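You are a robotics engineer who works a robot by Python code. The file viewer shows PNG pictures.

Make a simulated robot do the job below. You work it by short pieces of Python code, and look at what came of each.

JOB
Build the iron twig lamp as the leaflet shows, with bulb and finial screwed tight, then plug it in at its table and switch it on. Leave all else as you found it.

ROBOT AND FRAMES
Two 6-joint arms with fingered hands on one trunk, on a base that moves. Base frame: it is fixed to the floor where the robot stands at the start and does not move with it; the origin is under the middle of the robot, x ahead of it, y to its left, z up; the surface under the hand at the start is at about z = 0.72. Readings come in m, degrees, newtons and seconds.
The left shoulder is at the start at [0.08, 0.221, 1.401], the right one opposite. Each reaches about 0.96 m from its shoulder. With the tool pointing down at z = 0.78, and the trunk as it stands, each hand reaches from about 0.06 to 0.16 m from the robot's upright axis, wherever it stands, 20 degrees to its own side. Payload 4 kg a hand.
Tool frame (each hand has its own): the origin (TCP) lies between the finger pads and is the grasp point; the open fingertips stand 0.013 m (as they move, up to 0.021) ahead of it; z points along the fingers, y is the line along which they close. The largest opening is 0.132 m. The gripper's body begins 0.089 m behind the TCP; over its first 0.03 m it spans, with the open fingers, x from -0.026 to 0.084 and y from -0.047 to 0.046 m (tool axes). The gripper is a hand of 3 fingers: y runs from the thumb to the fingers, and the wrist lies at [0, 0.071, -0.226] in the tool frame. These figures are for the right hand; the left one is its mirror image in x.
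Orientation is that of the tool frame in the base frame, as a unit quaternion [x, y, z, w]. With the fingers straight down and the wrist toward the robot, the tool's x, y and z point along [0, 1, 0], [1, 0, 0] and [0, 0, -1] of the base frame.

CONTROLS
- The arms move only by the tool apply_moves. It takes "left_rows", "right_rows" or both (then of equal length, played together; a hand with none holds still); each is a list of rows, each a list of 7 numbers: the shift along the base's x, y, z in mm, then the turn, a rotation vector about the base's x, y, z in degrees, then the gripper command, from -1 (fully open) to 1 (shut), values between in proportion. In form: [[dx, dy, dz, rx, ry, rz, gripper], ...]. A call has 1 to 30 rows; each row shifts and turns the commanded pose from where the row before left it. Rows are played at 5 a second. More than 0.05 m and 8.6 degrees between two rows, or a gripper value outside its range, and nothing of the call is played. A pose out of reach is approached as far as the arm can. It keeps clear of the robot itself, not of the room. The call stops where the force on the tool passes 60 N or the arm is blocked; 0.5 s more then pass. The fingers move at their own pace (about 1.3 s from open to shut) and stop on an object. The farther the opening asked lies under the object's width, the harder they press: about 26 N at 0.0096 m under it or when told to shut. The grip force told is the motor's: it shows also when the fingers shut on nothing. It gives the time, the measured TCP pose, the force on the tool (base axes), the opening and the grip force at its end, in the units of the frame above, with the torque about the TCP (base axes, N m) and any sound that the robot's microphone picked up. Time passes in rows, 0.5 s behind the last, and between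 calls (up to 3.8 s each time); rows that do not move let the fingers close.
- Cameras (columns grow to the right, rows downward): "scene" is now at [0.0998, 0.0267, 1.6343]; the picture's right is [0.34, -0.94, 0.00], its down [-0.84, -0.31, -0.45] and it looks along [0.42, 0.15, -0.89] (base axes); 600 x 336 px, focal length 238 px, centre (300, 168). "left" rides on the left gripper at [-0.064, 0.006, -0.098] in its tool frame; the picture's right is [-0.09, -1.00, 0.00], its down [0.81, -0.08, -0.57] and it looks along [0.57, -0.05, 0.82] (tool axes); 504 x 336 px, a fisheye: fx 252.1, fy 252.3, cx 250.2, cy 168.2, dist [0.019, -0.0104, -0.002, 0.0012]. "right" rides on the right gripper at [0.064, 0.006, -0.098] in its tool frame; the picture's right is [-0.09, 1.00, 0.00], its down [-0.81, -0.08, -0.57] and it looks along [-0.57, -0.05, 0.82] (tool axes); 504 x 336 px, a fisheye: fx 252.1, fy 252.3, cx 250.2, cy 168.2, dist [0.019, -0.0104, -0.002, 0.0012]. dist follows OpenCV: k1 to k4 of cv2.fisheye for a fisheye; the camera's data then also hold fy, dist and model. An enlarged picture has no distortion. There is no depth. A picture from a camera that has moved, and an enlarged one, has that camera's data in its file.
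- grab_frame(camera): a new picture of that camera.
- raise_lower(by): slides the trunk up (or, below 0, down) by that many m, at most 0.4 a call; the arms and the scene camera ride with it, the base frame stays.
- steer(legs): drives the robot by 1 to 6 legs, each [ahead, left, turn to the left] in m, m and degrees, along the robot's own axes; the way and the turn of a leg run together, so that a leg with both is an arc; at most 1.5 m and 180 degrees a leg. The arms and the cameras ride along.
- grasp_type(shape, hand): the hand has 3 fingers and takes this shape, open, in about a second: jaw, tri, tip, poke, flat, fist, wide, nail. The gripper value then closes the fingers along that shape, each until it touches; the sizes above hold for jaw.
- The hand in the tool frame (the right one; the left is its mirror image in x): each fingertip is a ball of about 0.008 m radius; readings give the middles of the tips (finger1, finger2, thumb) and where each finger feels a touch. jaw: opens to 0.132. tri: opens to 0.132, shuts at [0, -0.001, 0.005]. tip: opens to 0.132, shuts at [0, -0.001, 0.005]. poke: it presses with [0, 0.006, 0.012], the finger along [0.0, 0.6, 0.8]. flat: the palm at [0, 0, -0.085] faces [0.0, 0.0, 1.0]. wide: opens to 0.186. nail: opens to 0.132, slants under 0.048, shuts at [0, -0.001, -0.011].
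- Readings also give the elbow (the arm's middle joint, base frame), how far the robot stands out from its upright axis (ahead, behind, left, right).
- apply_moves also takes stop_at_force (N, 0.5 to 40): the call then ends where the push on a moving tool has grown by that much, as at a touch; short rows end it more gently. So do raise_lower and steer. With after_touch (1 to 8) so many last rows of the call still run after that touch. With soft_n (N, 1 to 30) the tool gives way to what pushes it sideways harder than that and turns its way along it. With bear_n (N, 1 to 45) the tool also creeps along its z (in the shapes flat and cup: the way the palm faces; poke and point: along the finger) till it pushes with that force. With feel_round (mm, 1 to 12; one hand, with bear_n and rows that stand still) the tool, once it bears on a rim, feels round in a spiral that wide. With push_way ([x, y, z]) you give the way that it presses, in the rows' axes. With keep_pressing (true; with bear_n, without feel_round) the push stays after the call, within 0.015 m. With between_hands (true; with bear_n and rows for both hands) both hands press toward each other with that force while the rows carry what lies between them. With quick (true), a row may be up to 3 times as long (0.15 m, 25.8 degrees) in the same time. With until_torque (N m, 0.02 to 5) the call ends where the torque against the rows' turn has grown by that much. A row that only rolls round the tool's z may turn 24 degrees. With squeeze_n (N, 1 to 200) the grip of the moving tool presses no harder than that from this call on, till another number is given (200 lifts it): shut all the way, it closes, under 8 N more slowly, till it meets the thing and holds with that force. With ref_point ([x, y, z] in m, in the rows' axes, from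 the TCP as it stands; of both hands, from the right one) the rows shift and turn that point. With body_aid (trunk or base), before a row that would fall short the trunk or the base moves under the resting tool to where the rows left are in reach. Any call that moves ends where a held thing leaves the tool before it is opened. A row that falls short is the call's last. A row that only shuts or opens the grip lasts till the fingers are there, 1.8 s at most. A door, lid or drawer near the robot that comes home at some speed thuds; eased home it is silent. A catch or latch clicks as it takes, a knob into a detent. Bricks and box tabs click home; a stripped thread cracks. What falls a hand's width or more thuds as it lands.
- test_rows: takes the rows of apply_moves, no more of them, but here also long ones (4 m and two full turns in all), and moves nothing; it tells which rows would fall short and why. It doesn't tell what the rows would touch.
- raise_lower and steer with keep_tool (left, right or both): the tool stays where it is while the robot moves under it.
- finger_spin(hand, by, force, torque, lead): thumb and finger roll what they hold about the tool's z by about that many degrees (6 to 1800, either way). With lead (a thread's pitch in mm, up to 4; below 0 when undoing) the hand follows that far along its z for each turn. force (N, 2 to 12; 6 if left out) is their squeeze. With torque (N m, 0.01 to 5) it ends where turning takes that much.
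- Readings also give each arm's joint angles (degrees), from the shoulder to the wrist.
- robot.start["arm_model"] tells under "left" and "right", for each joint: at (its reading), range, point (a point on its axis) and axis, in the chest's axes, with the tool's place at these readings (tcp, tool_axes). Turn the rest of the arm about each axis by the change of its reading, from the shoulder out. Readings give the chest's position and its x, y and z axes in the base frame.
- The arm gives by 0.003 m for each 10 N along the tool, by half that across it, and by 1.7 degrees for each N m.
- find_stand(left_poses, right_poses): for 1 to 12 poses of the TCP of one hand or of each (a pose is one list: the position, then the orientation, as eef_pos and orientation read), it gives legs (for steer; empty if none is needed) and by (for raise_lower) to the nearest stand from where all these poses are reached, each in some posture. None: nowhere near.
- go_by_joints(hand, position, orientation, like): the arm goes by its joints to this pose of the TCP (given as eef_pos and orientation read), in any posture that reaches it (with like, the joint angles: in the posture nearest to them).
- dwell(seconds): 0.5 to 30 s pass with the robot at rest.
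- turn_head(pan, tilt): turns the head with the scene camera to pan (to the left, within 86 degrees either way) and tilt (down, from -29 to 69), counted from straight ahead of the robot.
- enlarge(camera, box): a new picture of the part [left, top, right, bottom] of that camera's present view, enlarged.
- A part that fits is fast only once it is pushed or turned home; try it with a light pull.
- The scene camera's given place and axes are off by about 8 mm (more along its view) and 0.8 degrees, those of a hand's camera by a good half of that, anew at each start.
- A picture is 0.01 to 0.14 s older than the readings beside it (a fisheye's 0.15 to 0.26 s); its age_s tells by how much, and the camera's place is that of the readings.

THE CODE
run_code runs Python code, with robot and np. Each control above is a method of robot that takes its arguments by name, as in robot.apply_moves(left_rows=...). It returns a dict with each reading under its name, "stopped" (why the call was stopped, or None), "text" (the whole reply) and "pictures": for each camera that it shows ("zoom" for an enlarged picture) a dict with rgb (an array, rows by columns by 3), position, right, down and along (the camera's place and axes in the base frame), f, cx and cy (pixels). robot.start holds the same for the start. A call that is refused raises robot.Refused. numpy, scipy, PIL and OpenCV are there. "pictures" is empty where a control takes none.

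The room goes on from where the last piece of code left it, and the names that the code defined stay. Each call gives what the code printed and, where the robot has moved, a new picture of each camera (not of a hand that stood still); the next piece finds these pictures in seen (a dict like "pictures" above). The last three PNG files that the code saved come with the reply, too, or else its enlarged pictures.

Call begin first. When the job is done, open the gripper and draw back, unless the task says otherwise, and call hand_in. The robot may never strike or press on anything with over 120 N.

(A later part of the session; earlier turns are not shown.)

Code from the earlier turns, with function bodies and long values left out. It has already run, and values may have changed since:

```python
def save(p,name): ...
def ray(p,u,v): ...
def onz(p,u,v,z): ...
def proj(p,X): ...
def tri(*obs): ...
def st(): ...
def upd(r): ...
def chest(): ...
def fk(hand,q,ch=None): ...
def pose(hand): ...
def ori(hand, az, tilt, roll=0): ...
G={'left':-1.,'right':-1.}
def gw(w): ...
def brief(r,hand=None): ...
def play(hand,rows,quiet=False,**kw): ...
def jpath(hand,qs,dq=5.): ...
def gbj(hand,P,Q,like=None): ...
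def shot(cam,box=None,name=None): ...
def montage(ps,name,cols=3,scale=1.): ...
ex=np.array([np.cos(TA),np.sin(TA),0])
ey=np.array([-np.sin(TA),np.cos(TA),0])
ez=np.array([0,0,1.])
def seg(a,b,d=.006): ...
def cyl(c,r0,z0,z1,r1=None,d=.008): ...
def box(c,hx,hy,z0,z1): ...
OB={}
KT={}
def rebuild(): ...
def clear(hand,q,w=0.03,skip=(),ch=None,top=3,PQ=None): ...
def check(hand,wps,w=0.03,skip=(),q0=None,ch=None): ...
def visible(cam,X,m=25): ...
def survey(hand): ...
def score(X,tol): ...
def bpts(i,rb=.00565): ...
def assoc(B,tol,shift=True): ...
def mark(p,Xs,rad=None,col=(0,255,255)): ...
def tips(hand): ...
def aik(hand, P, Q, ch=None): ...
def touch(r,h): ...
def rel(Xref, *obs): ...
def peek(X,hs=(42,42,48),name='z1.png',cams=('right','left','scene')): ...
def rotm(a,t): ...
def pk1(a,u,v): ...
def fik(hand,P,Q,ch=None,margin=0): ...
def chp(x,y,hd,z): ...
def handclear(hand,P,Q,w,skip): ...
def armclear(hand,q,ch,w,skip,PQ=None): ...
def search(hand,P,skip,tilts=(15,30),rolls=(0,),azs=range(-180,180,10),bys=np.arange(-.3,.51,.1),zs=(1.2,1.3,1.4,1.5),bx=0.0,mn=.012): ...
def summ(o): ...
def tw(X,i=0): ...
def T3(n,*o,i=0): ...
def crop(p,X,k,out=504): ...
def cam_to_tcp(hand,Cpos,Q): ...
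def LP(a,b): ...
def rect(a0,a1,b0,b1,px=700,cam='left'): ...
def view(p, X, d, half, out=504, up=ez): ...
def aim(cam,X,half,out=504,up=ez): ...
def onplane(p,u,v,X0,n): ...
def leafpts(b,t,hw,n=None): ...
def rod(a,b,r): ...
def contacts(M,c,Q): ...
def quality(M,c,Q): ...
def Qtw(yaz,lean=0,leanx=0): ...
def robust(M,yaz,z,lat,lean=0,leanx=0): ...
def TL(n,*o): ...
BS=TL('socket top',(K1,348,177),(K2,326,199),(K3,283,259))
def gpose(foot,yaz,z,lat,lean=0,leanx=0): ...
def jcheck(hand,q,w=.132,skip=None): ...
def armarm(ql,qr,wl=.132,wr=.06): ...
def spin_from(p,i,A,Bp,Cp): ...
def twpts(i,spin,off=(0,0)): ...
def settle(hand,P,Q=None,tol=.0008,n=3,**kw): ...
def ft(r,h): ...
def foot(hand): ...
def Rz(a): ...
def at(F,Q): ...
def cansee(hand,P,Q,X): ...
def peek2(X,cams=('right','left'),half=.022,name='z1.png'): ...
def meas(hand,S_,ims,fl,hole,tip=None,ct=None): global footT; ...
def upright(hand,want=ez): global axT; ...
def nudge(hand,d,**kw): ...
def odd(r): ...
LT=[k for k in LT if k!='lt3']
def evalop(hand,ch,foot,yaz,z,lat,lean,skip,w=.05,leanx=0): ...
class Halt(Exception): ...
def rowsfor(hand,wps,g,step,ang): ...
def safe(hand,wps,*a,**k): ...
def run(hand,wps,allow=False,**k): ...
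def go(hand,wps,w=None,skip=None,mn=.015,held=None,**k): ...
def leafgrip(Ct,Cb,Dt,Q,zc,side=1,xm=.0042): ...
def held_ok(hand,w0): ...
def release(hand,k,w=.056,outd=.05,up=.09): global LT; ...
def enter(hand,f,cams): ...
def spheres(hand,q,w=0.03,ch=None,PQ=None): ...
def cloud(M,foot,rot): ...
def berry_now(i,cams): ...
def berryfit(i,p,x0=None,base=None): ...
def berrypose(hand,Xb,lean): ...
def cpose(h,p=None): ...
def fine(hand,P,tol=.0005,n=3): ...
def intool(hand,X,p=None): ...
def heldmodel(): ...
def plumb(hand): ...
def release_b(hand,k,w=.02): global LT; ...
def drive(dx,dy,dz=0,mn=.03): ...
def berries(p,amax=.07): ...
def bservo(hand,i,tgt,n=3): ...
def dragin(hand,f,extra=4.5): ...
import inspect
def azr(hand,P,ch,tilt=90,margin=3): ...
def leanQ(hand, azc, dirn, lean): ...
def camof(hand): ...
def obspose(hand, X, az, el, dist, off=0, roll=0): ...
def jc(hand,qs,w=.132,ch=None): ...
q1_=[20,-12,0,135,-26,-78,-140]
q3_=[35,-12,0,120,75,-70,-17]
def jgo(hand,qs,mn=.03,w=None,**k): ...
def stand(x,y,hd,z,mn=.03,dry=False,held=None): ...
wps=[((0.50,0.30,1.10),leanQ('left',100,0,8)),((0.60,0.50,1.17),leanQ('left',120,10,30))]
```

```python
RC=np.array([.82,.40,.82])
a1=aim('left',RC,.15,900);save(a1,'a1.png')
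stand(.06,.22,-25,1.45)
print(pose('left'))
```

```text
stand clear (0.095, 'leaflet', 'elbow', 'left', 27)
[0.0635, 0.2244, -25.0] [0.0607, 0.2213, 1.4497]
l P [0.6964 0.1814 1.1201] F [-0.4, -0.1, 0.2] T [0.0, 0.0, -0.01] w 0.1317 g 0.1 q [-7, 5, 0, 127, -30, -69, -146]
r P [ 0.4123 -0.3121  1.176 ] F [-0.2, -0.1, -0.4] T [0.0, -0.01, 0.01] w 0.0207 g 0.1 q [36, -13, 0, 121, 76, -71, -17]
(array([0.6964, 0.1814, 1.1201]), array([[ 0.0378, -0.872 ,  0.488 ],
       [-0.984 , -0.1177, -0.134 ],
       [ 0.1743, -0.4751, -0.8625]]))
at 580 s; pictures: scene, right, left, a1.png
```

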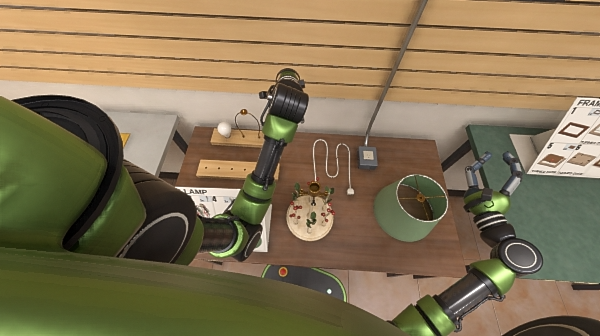

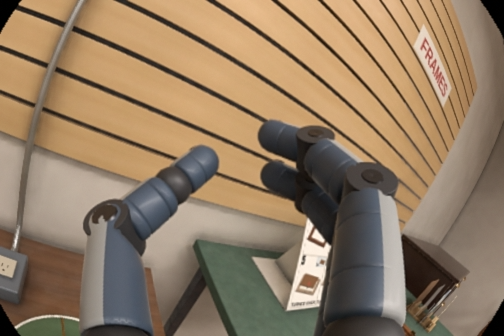

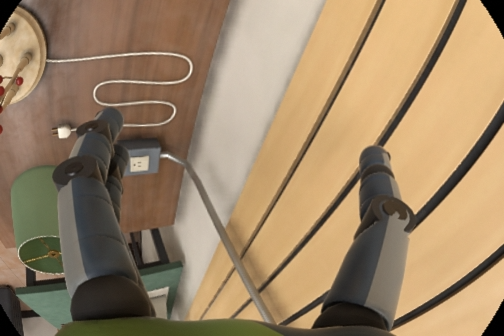

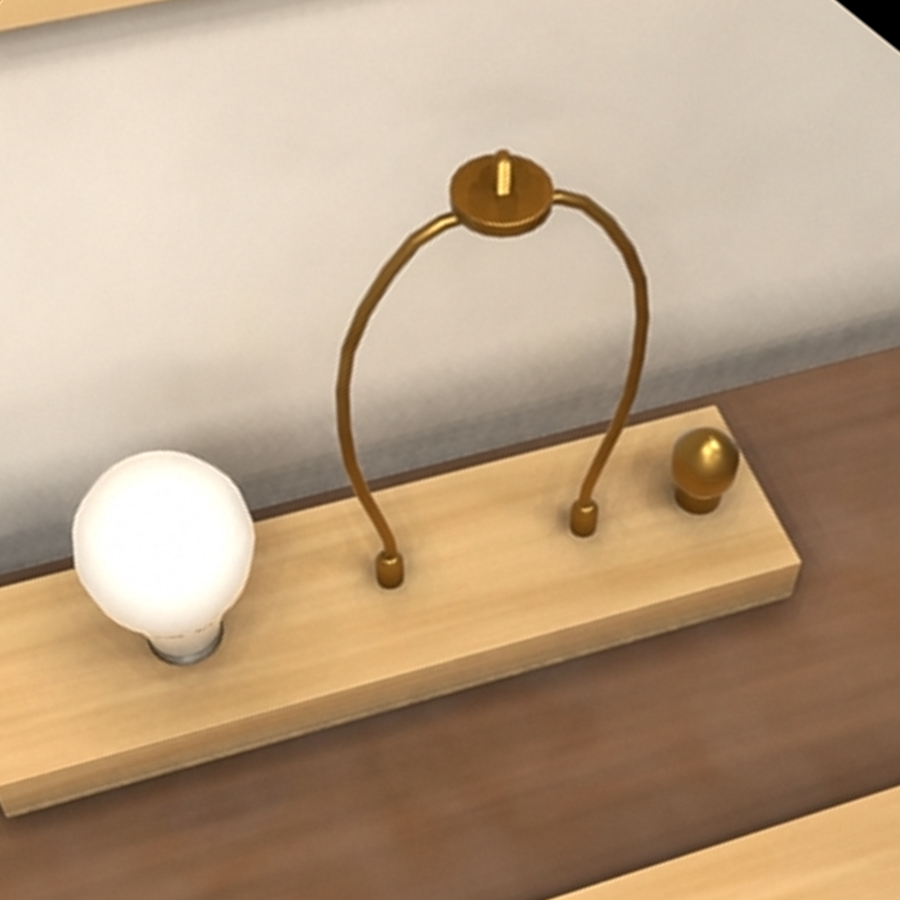

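```python
go('left',[((0.72,0.25,1.10),leanQ('left',130,0,22)),((0.74,0.36,1.0),leanQ('left',175,0,12))],w=.132,mn=.03)
a2=aim('left',RC,.15,900);save(a2,'a2.png')
go('left',[((0.80,0.50,1.0),leanQ('left',125,0,5))],w=.132,mn=.03)
a3=aim('left',RC,.15,900);save(a3,'a3.png')
```

```text
clear (0.059, 'leaflet', 'elbow', 1, 13, 13) arm-arm 0.273 end q [13, 18, 0, 98, -44, -104, -94] held 
l P [0.7393 0.3587 0.9985] F [0.3, 0.0, -0.2] T [-0.05, 0.01, 0.0] w 0.1317 g 0.1 q [13, 17, 0, 99, -44, -105, -94]
  err mm [-0.7 -1.3 -1.5] deg [-0.2   0.17  0.26]
clear (0.058, 'leaflet', 'elbow', 0, 2, 14) arm-arm 0.322 end q [33, 22, 0, 91, -17, -73, -153] held 
l P [0.8013 0.5008 1.0015] F [0.4, 0.1, -0.5] T [0.01, -0.03, 0.0] w 0.1317 g 0.1 q [33, 22, 0, 92, -17, -73, -153]
  err mm [1.3 0.8 1.5] deg [ 0.02 -0.18  0.02]
at 586 s; pictures: scene, left, a2.png, a3.png
```

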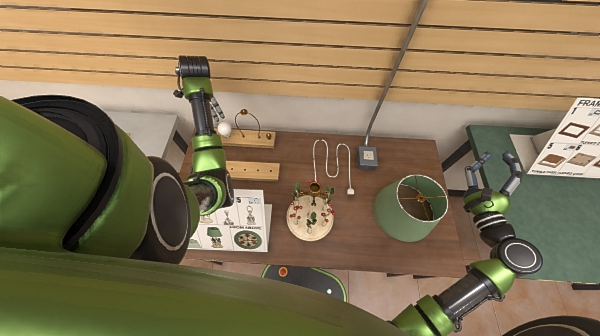

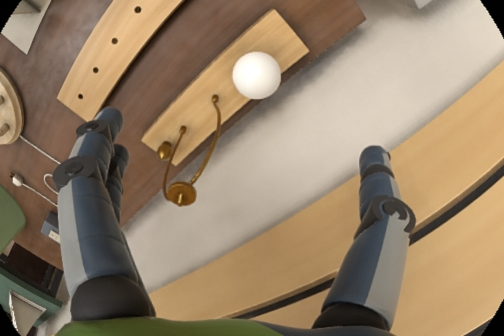

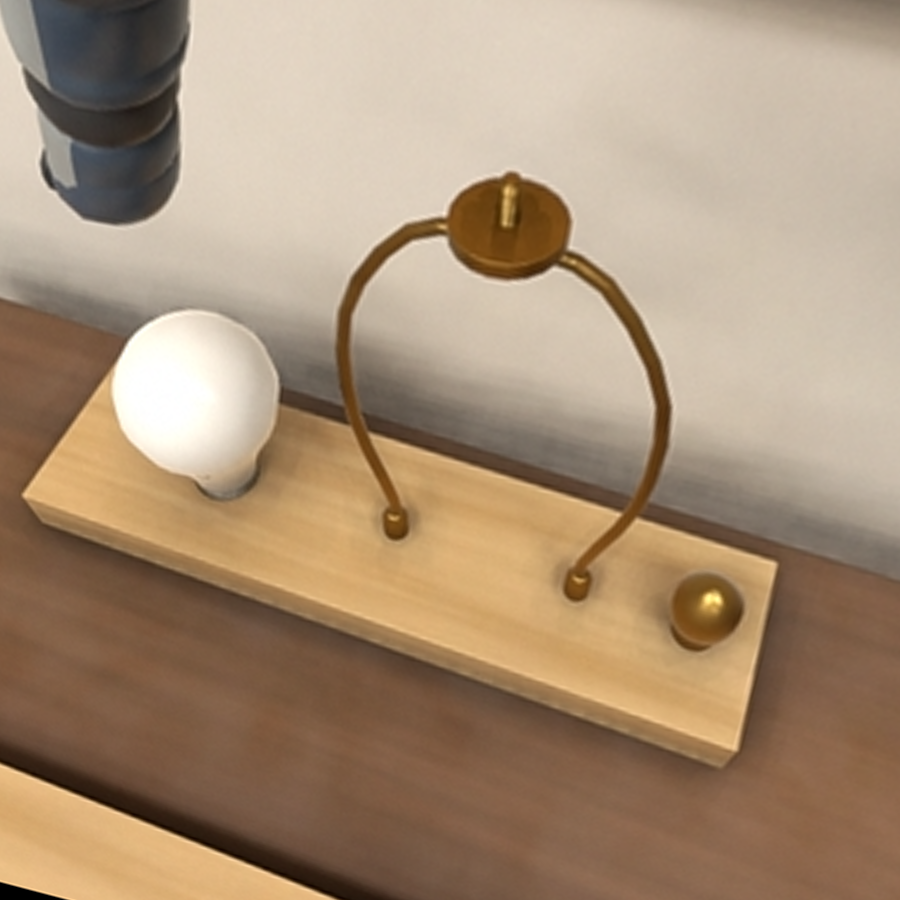

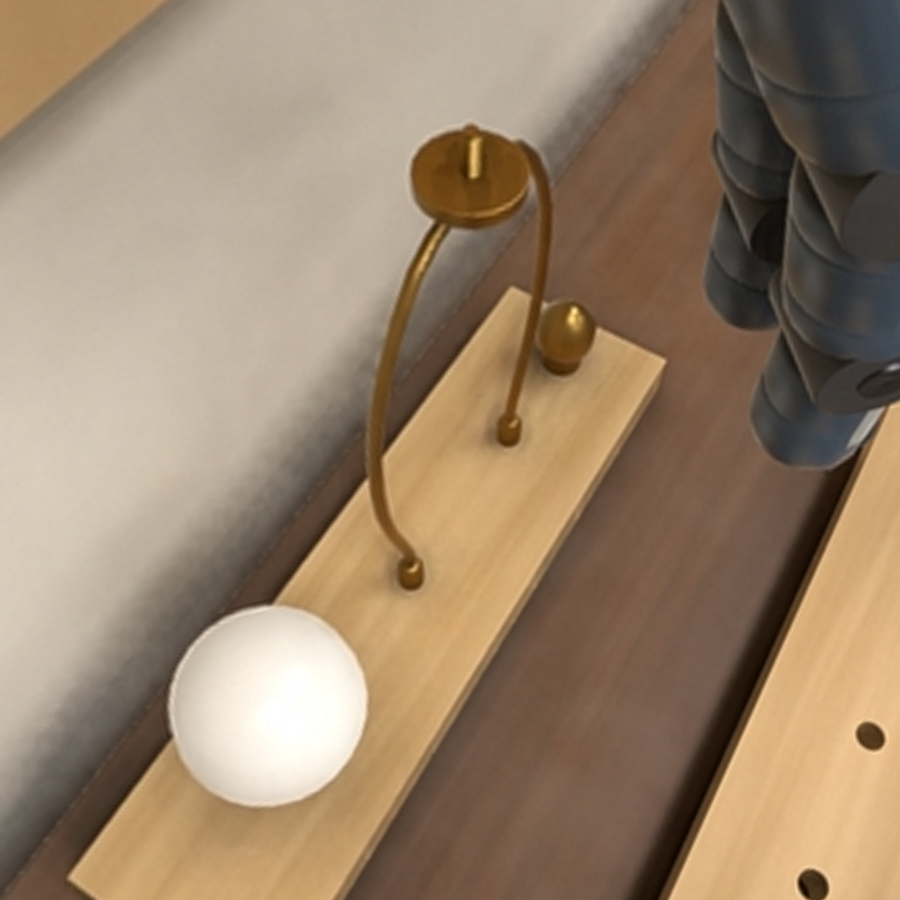

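```python
def T3(name,*uv,ps=None):
    ps=ps or (a1,a2,a3);X,e=tri(*[(p,*u) for p,u in zip(ps,uv) if u is not None]);print(name,X.round(4),(e*1000).round(1));return X
BU=T3('bulb',(164,540),(196,393),(268,705))
for p,u,rr in ((a1,(164,540),91),(a2,(196,393),84),(a3,(268,705),100)):
    print('R',rr/p['f']*((BU-p['position'])@p['along']))
print('hole',T3('bulbhole',(187,640),(227,475),None))
HP=T3('plate top',(502,190),(509,223),(470,172))
HT=T3('stud top',(503,154),(511,177),(471,130))
HL=T3('collar top L',(390,557),(396,513),(411,563))
HR=T3('collar top R',(584,505),(578,575),(509,421))
print(np.linalg.norm(HL-HR),np.degrees(np.arctan2(*(HL-HR)[1::-1])),(HL+HR)/2)
FI=T3('finial egg',(705,463),(707,608),(567,334))
T3('rack corner far R',(716,406),(777,563),(513,288));T3('rack corner near R',(801,562),(740,749),(666,360))
for p,rr,rp in ((a1,34,52),(a2,37,62),(a3,29,58)): print('finR',rr/p['f']*((FI-p['position'])@p['along']),'plateR',rp/p['f']*((HP-p['position'])@p['along']))
```

```text
bulb [0.8352 0.4975 0.8059] [1.4 3.4 2.2]
R 0.029974728097500066
R 0.03078640802089042
R 0.030395192398792455
bulbhole [0.8313 0.4974 0.75  ] [1. 1.]
hole [0.8313 0.4974 0.75  ]
plate top [0.8204 0.3842 0.9288] [1.1 2.5 1.7]
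stud top [0.8203 0.3845 0.9425] [1.1 2.3 1.6]
collar top L [0.8251 0.4214 0.7628] [0.7 2.5 1.9]
collar top R [0.8154 0.3481 0.7625] [1.1 2.6 1.7]
0.07395602688935878 82.47095621424953 [0.8202 0.3848 0.7627]
finial egg [0.8091 0.3014 0.7689] [1.3 1.6 0.9]
rack corner far R [0.8442 0.2725 0.7489] [1.3 1.8 1. ]
rack corner near R [0.7678 0.2815 0.7472] [0.5 1.1 0.8]
finR 0.012587085105457217 plateR 0.014758824150613161
finR 0.013307555306975385 plateR 0.014621193027598359
finR 0.012217564769744121 plateR 0.014227117913612976
at 586 s; pictures: none, as the robot has not moved
```

```python
BU=T3('bulb',None,(196,393),(268,705));HP=T3('plate top',None,(509,223),(470,172));HT=T3('stud top',None,(511,177),(471,130))
HL=T3('collar top L',None,(396,513),(411,563));HR=T3('collar top R',None,(578,575),(509,421));FI=T3('finial egg',None,(707,608),(567,334))
print(np.linalg.norm(HL-HR),np.degrees(np.arctan2(*(HL-HR)[1::-1])),(HL+HR)/2)
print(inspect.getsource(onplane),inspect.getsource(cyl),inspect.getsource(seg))
HC=(HL+HR)/2
for uv in [(396,508),(376,467),(355,420),(344,365),(346,315),(358,283),(385,248),(415,231),(445,228),(570,260),(605,285),(635,330),(655,375),(663,410),(658,460),(640,505),(612,540),(582,568),(396,535),(577,595)]:
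    o,d=ray(a2,*uv);X=o+d*((HC-o)@ex)/(d@ex);print(np.round([(X-HC)@ey*1000,X[2]*1000],1),end=' ')
```

```text
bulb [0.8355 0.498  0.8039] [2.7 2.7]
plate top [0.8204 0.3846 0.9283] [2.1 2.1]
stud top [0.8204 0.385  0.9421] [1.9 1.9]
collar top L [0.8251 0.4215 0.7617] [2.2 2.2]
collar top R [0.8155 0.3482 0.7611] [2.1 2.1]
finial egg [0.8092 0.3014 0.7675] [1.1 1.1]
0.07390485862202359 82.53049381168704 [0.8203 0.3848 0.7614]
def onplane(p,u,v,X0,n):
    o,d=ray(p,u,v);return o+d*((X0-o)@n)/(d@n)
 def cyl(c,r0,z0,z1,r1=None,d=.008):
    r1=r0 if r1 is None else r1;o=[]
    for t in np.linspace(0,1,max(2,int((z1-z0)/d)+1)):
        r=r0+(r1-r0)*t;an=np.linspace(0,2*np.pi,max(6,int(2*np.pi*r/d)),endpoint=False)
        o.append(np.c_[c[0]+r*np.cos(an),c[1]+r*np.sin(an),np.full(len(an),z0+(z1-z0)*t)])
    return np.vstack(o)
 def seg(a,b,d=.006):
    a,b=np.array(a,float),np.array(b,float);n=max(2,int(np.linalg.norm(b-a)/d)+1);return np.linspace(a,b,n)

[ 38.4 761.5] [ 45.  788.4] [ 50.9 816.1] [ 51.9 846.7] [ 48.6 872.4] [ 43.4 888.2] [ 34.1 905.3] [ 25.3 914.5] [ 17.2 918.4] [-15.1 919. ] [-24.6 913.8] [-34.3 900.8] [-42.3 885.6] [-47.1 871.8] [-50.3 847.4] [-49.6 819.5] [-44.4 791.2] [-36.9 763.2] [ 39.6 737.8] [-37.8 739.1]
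at 586 s; pictures: none, as the robot has not moved
```

```python
HW=np.array([(37.5,-12),(37.5,0),(44.7,28),(50.3,56),(51,85),(47.8,110),(43,125),(34,141),(25,152.5),(16,157),(0,158)])/1000
def harpcloud(C,u=ey):
    o=[]
    for s in(1,-1):
        for a,b in zip(HW[:-1],HW[1:]): o.append(seg(C+s*a[0]*u+a[1]*ez,C+s*b[0]*u+b[1]*ez,.004))
    o+=[cyl(C,.015,C[2]+.160,C[2]+.167,d=.004),seg(C+ez*.167,C+ez*.181,.004)]
    return np.vstack(o)
OB['harp']=harpcloud(HC);OB['fin']=cyl(FI,.0125,.747,.782,d=.005);OB['bulb']=cyl(BU,.03,.775,.834);rebuild()
r=upd(robot.grasp_type(shape='tip',hand='left'));odd(r);G['left']=-1
print(r['left_fingertips'],r['left_width'])
Qb=ori('left',115,90)
go('left',[(BU+ez*.12,Qb),(BU+ez*.05,Qb)],w=.132,mn=.012,g=gw(.09),stop_at_force=None) if False else None
r=go('left',[(BU+ez*.12,Qb)],w=.132,mn=.012,g=gw(.09))
b1=aim('left',BU,.05)
r=go('left',[(BU+ez*.05,Qb)],w=.09,mn=.012,g=gw(.09),step=.015)
b2=aim('left',BU,.05);montage([b1,b2],'z1.png',2)
```

```text
[[-0.0125, 0.0739, 0.0052], [0.0123, 0.0747, 0.0048], [0.0002, -0.0748, 0.005]] 0.1317
clear (0.041, 'wall', 'tip', 0, 7, 7) arm-arm 0.353 end q [33, 28, 0, 70, -12, -60, -161] held 
l P [0.8363 0.4983 0.9223] F [0.5, -0.8, -0.4] T [-0.01, 0.01, 0.03] w 0.093 g 3.4 q [33, 28, 0, 71, -12, -60, -161]
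  err mm [ 0.8  0.3 -1.6] deg [0.03 0.25 0.  ]
clear (0.019, 'bulb', 'tip', 0, 5, 5) arm-arm 0.366 end q [33, 29, 0, 56, -15, -48, -157] held 
l P [0.8352 0.4977 0.8554] F [-0.2, -0.3, -1.2] T [0.02, 0.04, 0.0] w 0.0913 g 0.0 q [33, 28, 0, 59, -14, -49, -158]
  err mm [-0.3 -0.3  1.5] deg [-0.06 -0.1  -0.09]
at 590 s; pictures: scene, left, z1.png
```

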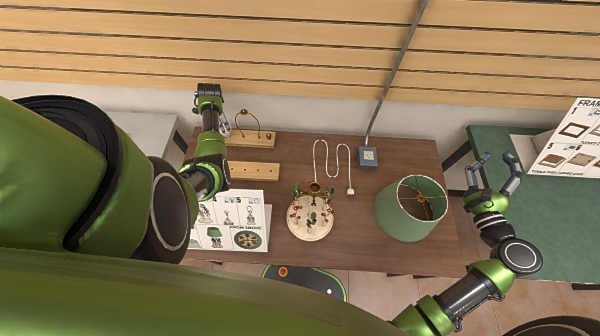

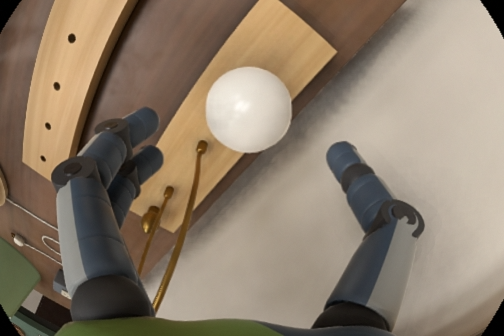

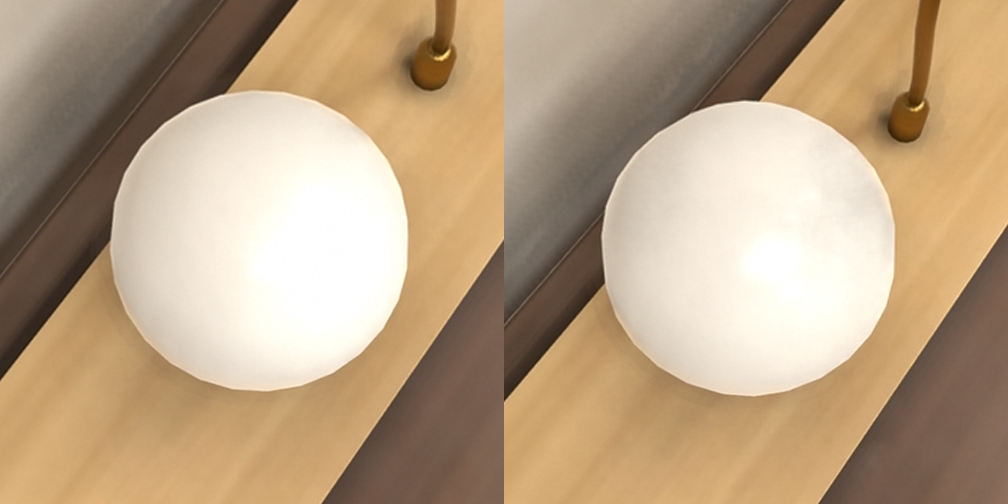

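```python
def sph(p,u,v,rr,R):
    o,d=ray(p,u,v);return o+d*R/np.sin(np.arctan(rr/p['f']))
for R in(.029,.030,.031): print(R,sph(b1,260.5,241,149,R).round(4),sph(b2,245,248,146.5,R).round(4),intool('left',sph(b2,245,248,146.5,R),b2))
print(pose('left')[0],st()['left_fingertips'])
```

```text
0.029 [0.8346 0.496  0.807 ] [0.8374 0.4974 0.8023] [-0.4 -2.3 54.2]
0.03 [0.8356 0.494  0.7993] [0.8385 0.4954 0.7968] [ 1.8 -2.5 59.7]
0.031 [0.8366 0.492  0.7916] [0.8397 0.4934 0.7913] [ 4.1 -2.6 65.2]
[0.8352 0.4977 0.8554] [[-0.0125, 0.0527, 0.0056], [0.0121, 0.0527, 0.0048], [-0.0001, -0.0541, 0.0051]]
at 590 s; pictures: none, as the robot has not moved
```

```python
BU=np.array([.8375,.4957,.799]);OB['bulb']=cyl(BU,.03,.775,.829);rebuild()
r=go('left',[(BU+ez*.008,Qb)],w=.09,mn=.008,step=.008,stop_at_force=4)
b3=aim('left',BU,.05);save(b3,'z1.png')
```

```text
clear (0.014, 'bulb', 'tip', 0, 2, 4) arm-arm 0.369 end q [33, 33, 0, 42, -18, -38, -152] held 
l P [0.8362 0.4952 0.8077] F [0.2, 0.4, 0.0] T [0.0, 0.03, -0.01] w 0.0913 g 0.0 q [33, 31, 0, 45, -17, -39, -153]
  err mm [-1.3 -0.5  0.7] deg [-0.12 -0.19 -0.09]
at 592 s; pictures: scene, left, z1.png
```

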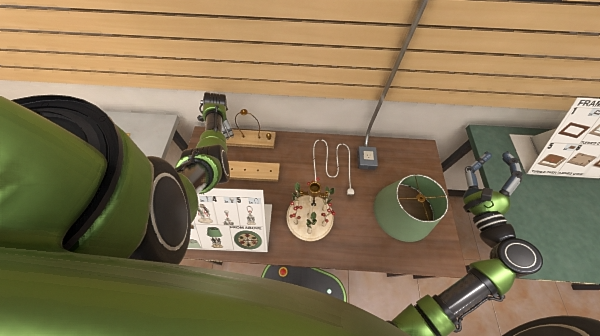

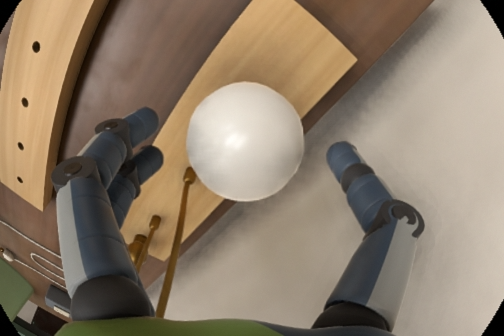

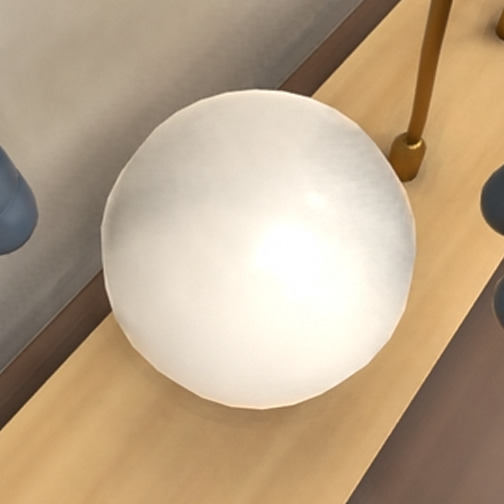

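```python
for R in(.029,.030,.031): print(R,sph(b3,258.5,249,158,R).round(4),intool('left',sph(b3,258.5,249,158,R),b3))
c=intool('left',sph(b3,258.5,249,158,.030),b3)
P_,Q_=pose('left');d=Q_@(c-np.array([0,-1.2,5]));print(d)
if np.abs(d).max()<7:
    nudge('left',d,stop_at_force=4)
    r=play('left',[[0,0,0,0,0,0,gw(.07)]]*2+[[0,0,0,0,0,0,1]]*4,squeeze_n=10);odd(r)
    print(r['left_fingertips'],r.get('left_touch'))
b4=aim('left',BU,.05);save(b4,'z1.png')
```

```text
0.029 [0.8351 0.4974 0.8049] [-3.9 -0.4  3.7]
0.03 [0.8361 0.4956 0.8012] [-1.8 -0.5  7.4]
0.031 [0.8371 0.4937 0.7974] [ 0.3 -0.6 11.2]
[-1.3849  1.3326 -2.4076]
l P [0.8355 0.497  0.804 ] F [0.2, -0.2, 0.0] T [-0.02, -0.02, -0.04] w 0.0913 g 0.1 q [33, 31, 0, 45, -17, -38, -153]
l P [0.8357 0.497  0.804 ] F [0.3, -0.2, -0.3] T [-0.02, 0.01, -0.02] w 0.0527 g 9.5 q [33, 31, 0, 45, -17, -38, -153]
[[-0.0124, 0.0358, 0.0053], [0.0116, 0.0339, 0.0053], [-0.0001, -0.0348, 0.0031]] [[-0.0098, 0.029, 0.0043], [0.0084, 0.0294, 0.0035], [-0.0006, -0.0273, 0.0017]]
at 596 s; pictures: scene, left, z1.png
```

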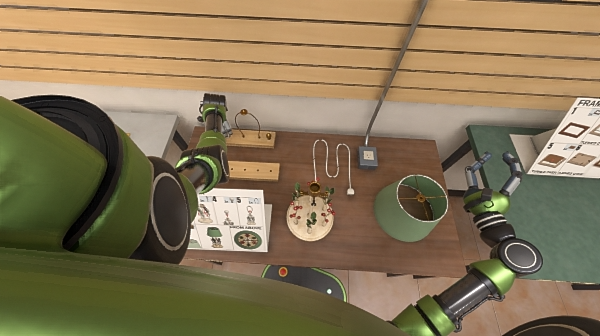

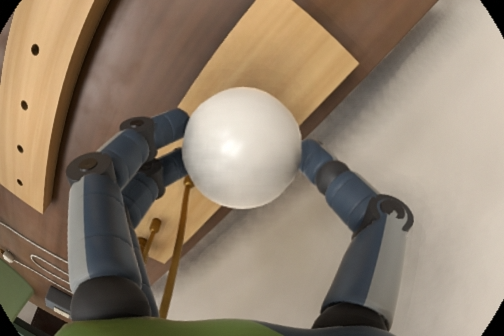

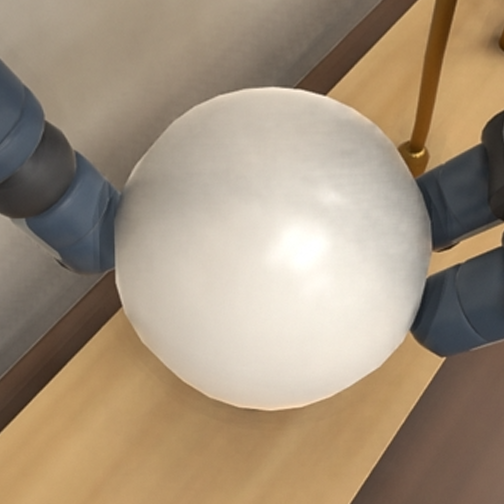

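```python
for R in(.029,.030,.031): print(R,intool('left',sph(b4,273,248,159,R),b4))
r=play('left',[[0,0,0,0,0,0,1]]*2,quiet=True);print(r['left_fingertips'],r.get('left_touch'))
P_,Q_=pose('left');Pb0=P_.copy();Qb0=Q_.copy()
r=play('left',[[0,0,3,0,0,0,1]]*12+[[0,0,8,0,0,0,1]]*5,stop_at_force=5);odd(r);print(r['left_fingertips'],r.get('left_touch'))
X=pose('left')[0]-ez*.03
ims=[aim('left',X,.07),aim('scene',X,.07)];montage(ims,'z1.png',2)
```

```text
0.029 [-2.   1.3  0.5]
0.03 [0.2 1.2 4.2]
0.031 [2.4 1.2 7.8]
[[-0.0124, 0.0358, 0.0053], [0.0116, 0.0339, 0.0053], [-0.0001, -0.0348, 0.0031]] [[-0.0094, 0.0298, 0.0035], [0.0087, 0.029, 0.0042], [-0.0012, -0.0284, 0.0017]]
l P [0.8356 0.4967 0.879 ] F [-0.2, -0.1, -0.6] T [0.01, -0.02, -0.01] w 0.0527 g 10.3 q [33, 27, 0, 64, -13, -53, -159]
[[-0.0124, 0.0358, 0.0053], [0.0116, 0.0339, 0.0053], [-0.0001, -0.0348, 0.0031]] [[-0.0101, 0.0301, 0.0031], [0.0086, 0.0289, 0.0046], [-0.0012, -0.0274, 0.0022]]
at 601 s; pictures: scene, left, z1.png
```

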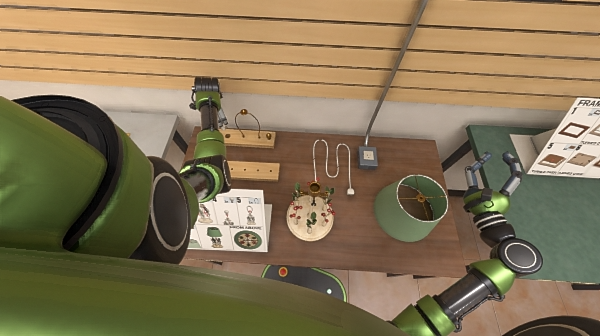

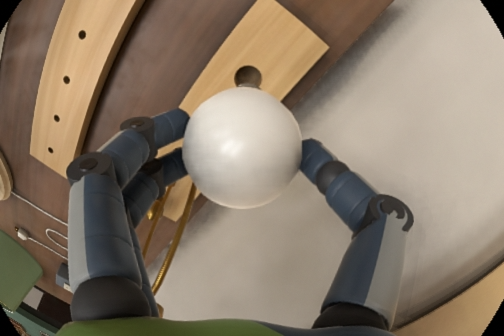

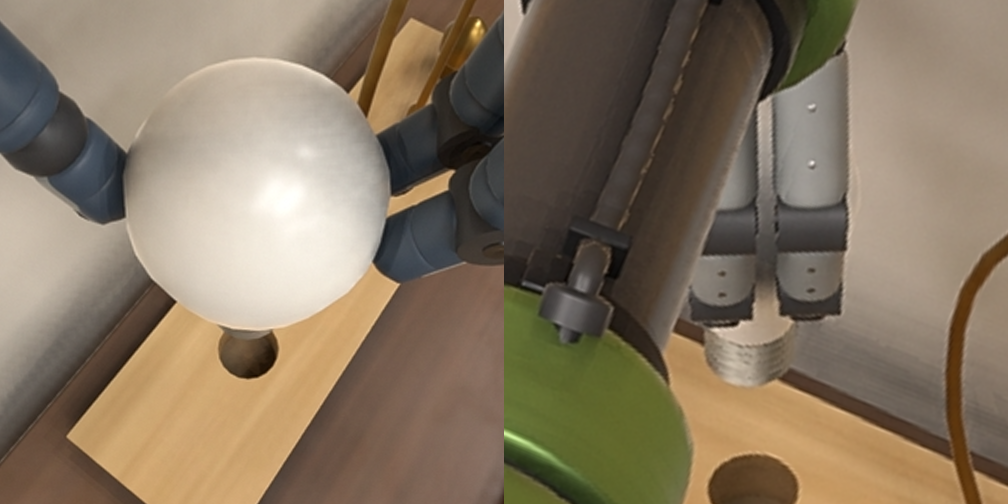

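```python
OB.pop('bulb');rebuild()
HB=np.array([[0,0,.004,.031],[0,0,.035,.02],[0,0,.06,.015],[0,0,.075,.014]])
stand(.0635,.2244,-25,1.58,mn=.02,held=('left',HB))
print(pose('left')[0],azr('left',[.72,.42,1.15],chest()))
wps=[((.80,.49,1.07),ori('left',118,90)),((.755,.30,1.16),ori('left',120,90))]
go('left',wps,mn=.03,held=HB)
stand(-.12,.10,-25,1.58,dry=True,held=('left',HB))
```

```text
stand clear (0.035, 'harp', 'tip', 'left', 0)
held (0.034, 'harp', 0)
[0.0634, 0.2245, -25.0] [0.0625, 0.2227, 1.5782]
l P [0.8358 0.4953 1.0091] F [0.1, -0.5, -0.5] T [0.0, -0.02, -0.01] w 0.0526 g 10.2 q [33, 28, 0, 64, -13, -53, -159]
r P [ 0.4131 -0.3114  1.3043] F [0.0, -0.1, 0.0] T [0.0, -0.01, 0.0] w 0.0207 g 0.1 q [36, -13, 0, 121, 76, -71, -17]
[0.8358 0.4953 1.0091] ....................1111111..2222222
clear (0.058, 'wall', 'fing', 0, 1, 5) arm-arm 0.322 end q [10, 22, 0, 99, -27, -90, -143] held (0.073, 'harp', 0, 1)
l P [0.7553 0.3018 1.1605] F [-0.1, 0.1, -0.7] T [0.0, 0.02, -0.02] w 0.0527 g 10.2 q [10, 21, 0, 100, -27, -90, -143]
  err mm [0.3 1.8 0.5] deg [-0. -0. -0.]
stand clear (0.11, 'wall', 'fing', 'left', 0)
held (0.131, 'stem', 22)
at 607 s; pictures: scene, right, left
```

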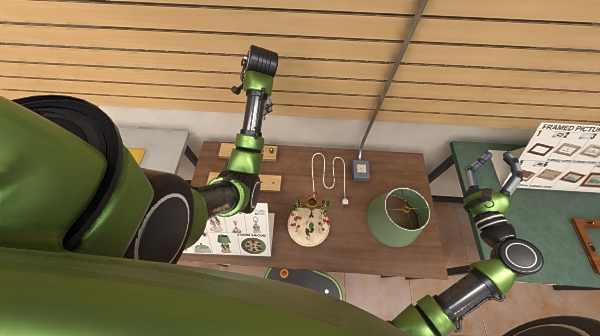

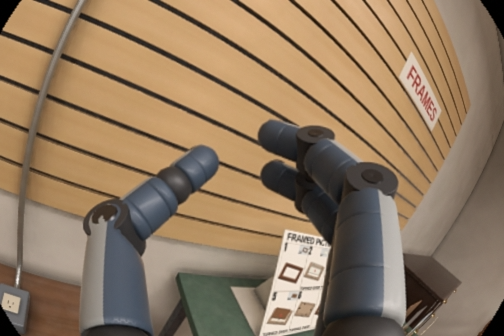

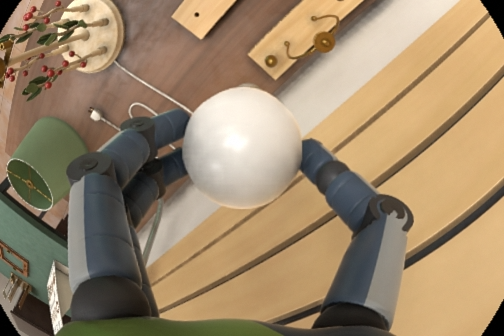

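```python
upd(robot.turn_head(pan=-86,tilt=55));p1=shot('scene')
upd(robot.turn_head(pan=86,tilt=55));p2=shot('scene')
upd(robot.turn_head(pan=20.1,tilt=63.1))
montage([p1,p2],'z1.png',2)
for p in (p1,p2): print([np.round(proj(p,np.array(X))) for X in ([-.45,.1,0],[-.35,-.25,0],[-.3,.45,0])])
```

```text
[array([366., 299.]), array([331., 254.]), array([372., 372.])]
[array([216., 437.]), array([259., 520.]), array([223., 346.])]
at 614 s; pictures: scene, z1.png
```

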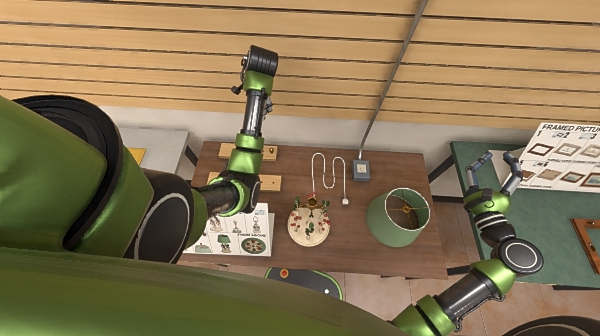

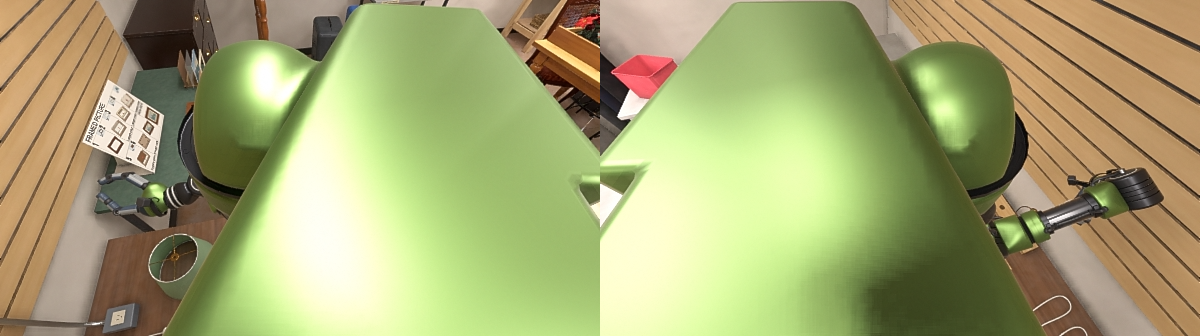

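```python
for uv in ((525,80),(500,35),(590,130),(325,60)): print(uv,onz(p1,*uv,0).round(2),onz(p1,*uv,.75).round(2))
print(onz(p2,45,95,.75).round(2),onz(p2,30,115,.75).round(2))
stand(-.08,.15,0,1.58,dry=True,held=('left',HB))
P,Q,_=fk('left',np.array(st()['left_joint angles']),chp(-.08,.15,0,1.58));print(P)
P,Q,_=fk('left',np.array(st()['left_joint angles']),chp(.063,.224,0,1.58));print(P)
```

```text
(525, 80) [-3.65 -1.42  0.  ] [-2.13 -0.78  0.75]
(500, 35) [-4.31 -2.46  0.  ] [-2.51 -1.39  0.75]
(590, 130) [-3.54 -0.5   0.  ] [-2.06 -0.24  0.75]
(325, 60) [-1.36 -2.7   0.  ] [-0.78 -1.53  0.75]
[-0.8   2.34  0.75] [-0.87  2.15  0.75]
stand clear (0.11, 'wall', 'fing', 'left', 0)
held (0.105, 'leaflet', 22)
[0.5131 0.512  1.1658]
[0.6561 0.586  1.1658]
at 614 s; pictures: none, as the robot has not moved
```

```python
stand(-.16,.11,-25,1.58,held=('left',HB))
print(azr('left',[*BS[:2],1.11],chest()),azr('left',[*BS[:2],1.15],chest()))
Po,Qo=obspose('right',BS,38,20,.22,15,0);print(Po,[np.round(q) for q in fik('right',Po,Qo,None,5)])
safe('right',[(Po+np.array([-.02,-.12,.06]),Qo),(Po,Qo)],.132)
safe('left',[(BS+ez*.115,ori('left',140,90))],.06,held=HB)
```

```text
stand clear (0.11, 'wall', 'fing', 'left', 0)
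held (0.099, 'stem', 22)
[-0.1625, 0.1069, -25.3] [-0.1594, 0.1075, 1.5789]
l P [0.5343 0.1844 1.1594] F [0.5, 0.0, -0.1] T [-0.02, -0.01, 0.02] w 0.0527 g 9.9 q [10, 21, 0, 100, -27, -90, -143]
r P [ 0.1906 -0.4285  1.3035] F [-0.3, 0.7, 0.0] T [0.02, 0.03, 0.01] w 0.0207 g 0.2 q [36, -13, 0, 121, 76, -71, -17]
.................11111111..2222222.. ..................1111111..222222...
[0.3305 0.0741 1.0545] [array([-26.,   6.,   0.,  64., -85.,  78., 159.]), array([-26.,   6.,   0.,  64.,  95., -78., -21.])]
clear (0.081, 'stem', 'tip', 1, 11, 11) arm-arm 0.141 end q [-26, 6, 0, 64, 95, -78, -21] held 
clear (0.102, 'stem', 'tip', 0, 5, 10) arm-arm 0.289 end q [-2, 12, 0, 112, -41, -108, -122] held (0.027, 'stem', 0, 9)
at 616 s; pictures: scene, right, left
```

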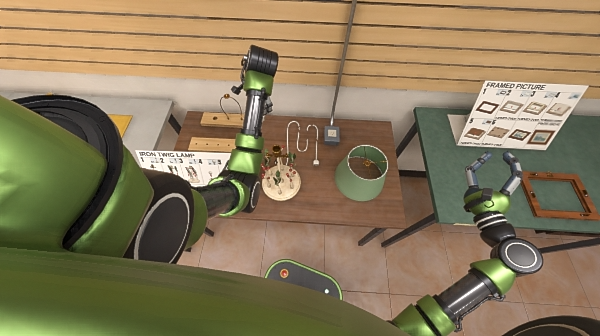

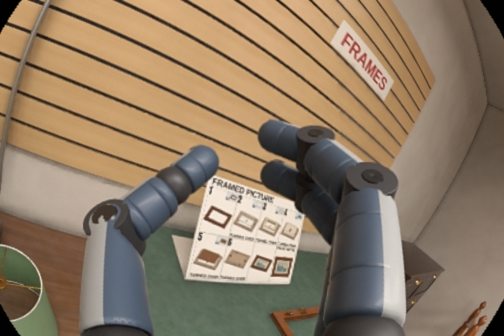

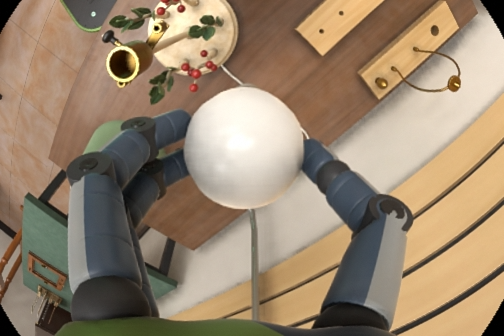

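```python
go('right',[(Po+np.array([-.02,-.12,.06]),Qo),(Po,Qo)],w=.132,g=-1)
c0=aim('right',BS,.05);c1=aim('left',BS,.05)
go('left',[(BS+ez*.115,ori('left',140,90))],w=.06,held=HB,step=.02)
c2=aim('right',BS+ez*.05,.085,900);save(c2,'z2.png');montage([c0,c1],'z1.png',2)
```

```text
clear (0.081, 'stem', 'tip', 1, 11, 11) arm-arm 0.141 end q [-26, 6, 0, 64, 95, -78, -21] held 
r P [0.3298 0.0749 1.0551] F [0.9, 0.8, -0.2] T [0.01, 0.01, -0.01] w 0.1316 g 0.0 q [-26, 5, 0, 65, 94, -78, -21]
  err mm [-0.7  0.8  0.6] deg [-0.23 -0.08  0.23]
clear (0.102, 'stem', 'tip', 0, 8, 10) arm-arm 0.102 end q [-2, 12, 0, 112, -41, -108, -122] held (0.027, 'stem', 0, 9)
l P [0.4178 0.137  1.1571] F [0.3, 0.1, -0.3] T [-0.01, -0.03, -0.01] w 0.0524 g 10.6 q [-2, 11, 0, 114, -41, -108, -122]
  err mm [-2.1  0.7 -1.2] deg [ 0.03 -0.25 -0.24]
at 623 s; pictures: scene, right, left, z2.png, z1.png
```

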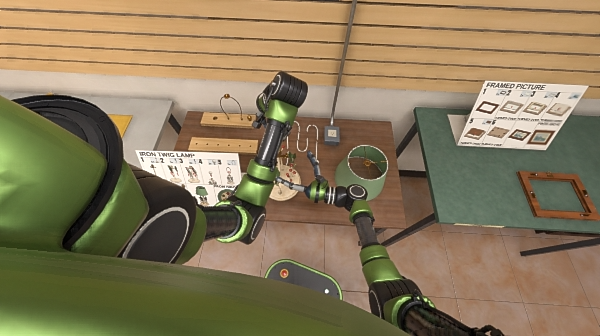

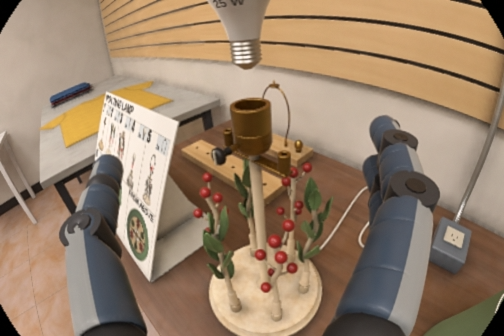

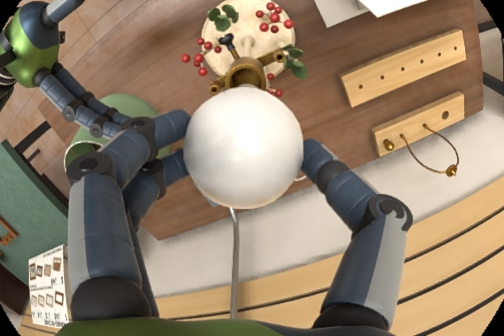

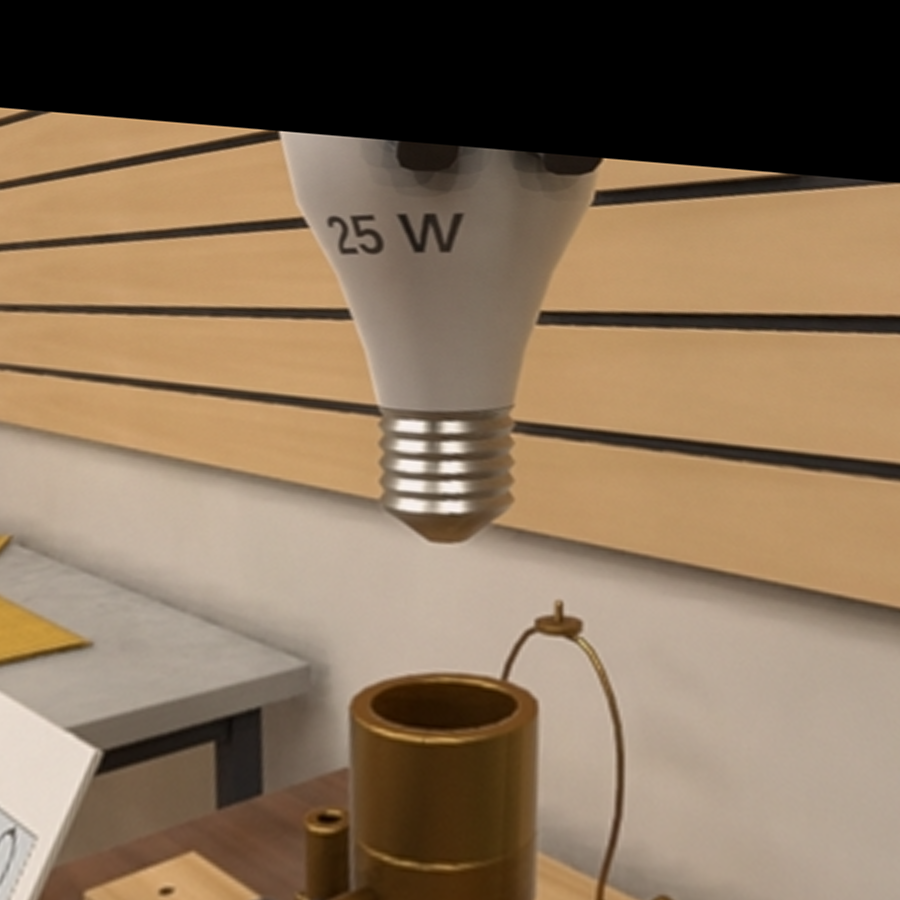

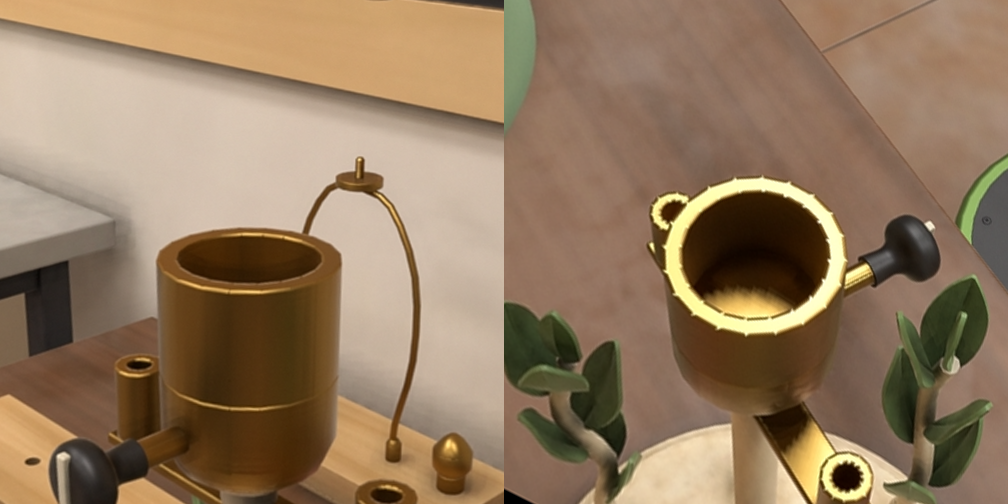

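```python
BS2=T3('BS',(250,258),(252,255),ps=(c0,c1));print(BS2-BS)
X=onplane(c2,447,543,BS,c2['along']*[1,1,0]);print('tip',X,intool('left',X))
c3=aim('left',pose('left')[0]-ez*.06,.05,700);save(c3,'z2.png')
```

```text
BS [0.4197 0.1364 1.042 ] [0.2 0.2]
[-0.0001  0.0001 -0.0012]
tip [0.4195 0.1368 1.0754] [-0.3 -1.3 83.2]
at 623 s; pictures: z2.png
```

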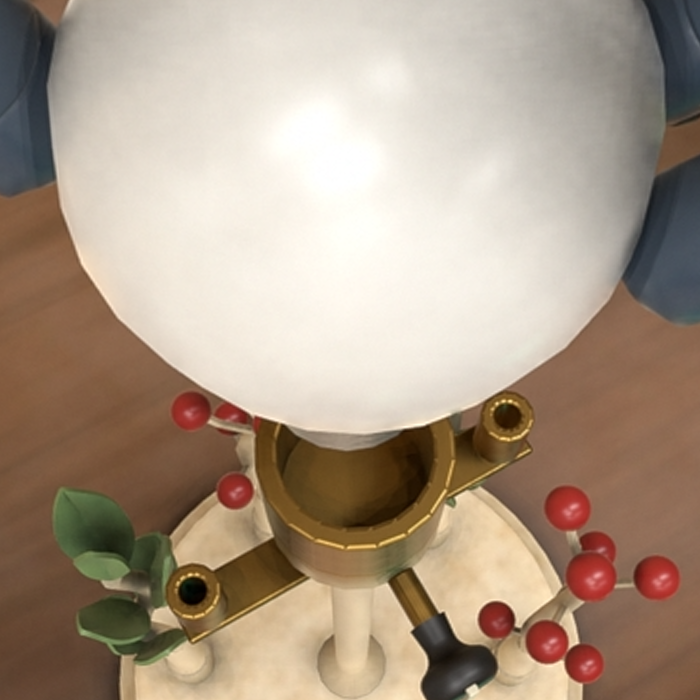

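```python
r=play('left',[[0,0,-4,0,0,0,1]]*7,stop_at_force=2);odd(r)
ims=[aim('right',BS+ez*.01,.04),aim('left',BS,.04)];montage(ims,'z1.png',2)
```

```text
l P [0.4197 0.1376 1.1292] F [-0.4, -0.5, -0.2] T [0.02, -0.01, -0.02] w 0.0524 g 10.4 q [-2, 10, 0, 111, -40, -105, -119]
at 625 s; pictures: scene, left, z1.png
```

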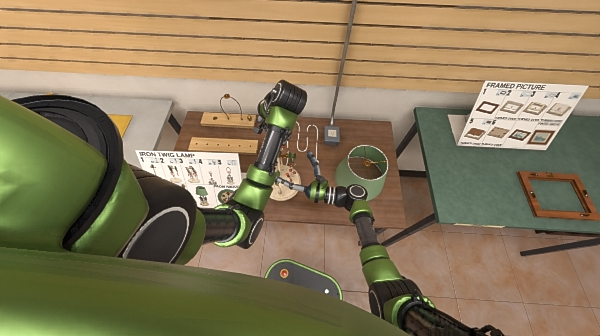

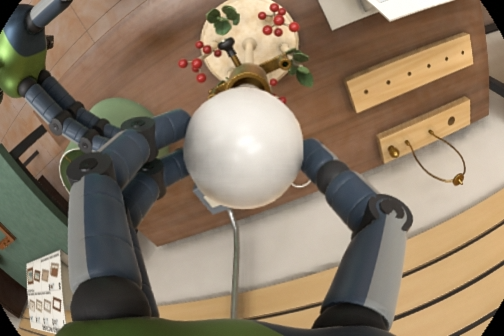

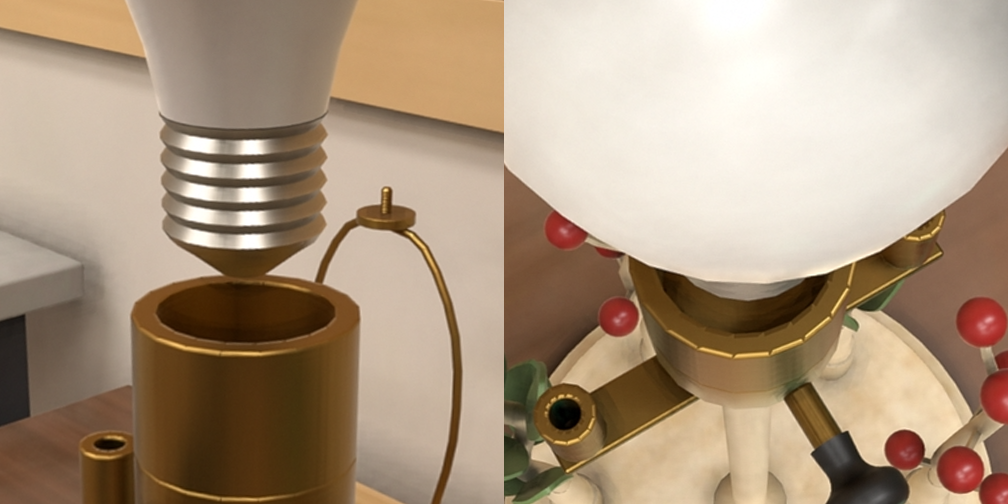

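```python
d=-np.array(ims[1]['right'])*1.0
r=play('left',[[d[0]/2,d[1]/2,-1,0,0,0,1]]*2+[[0,0,-1.2,0,0,0,1]]*24,stop_at_force=2.5);odd(r)
ims=[aim('right',BS+ez*.01,.04),aim('left',BS,.04)];montage(ims,'z1.png',2)
```

```text
l P [0.4203 0.1375 1.1068] F [1.9, -1.5, -1.5] T [-0.06, 0.02, -0.04] w 0.0526 g 9.6 q [-2, 8, 0, 108, -40, -102, -117]
STOPPED: stopped in row 21 (left hand): the force on the tool changed by as much as was asked; the commanded pose now lies on the row's line, as far along as the tool got
   ! ["stopped in row 21 (left hand): the force on the tool changed by as much as was asked; the commanded pose now lies on the row's line, as far along as the tool got"]
at 630 s; pictures: scene, left, z1.png
```

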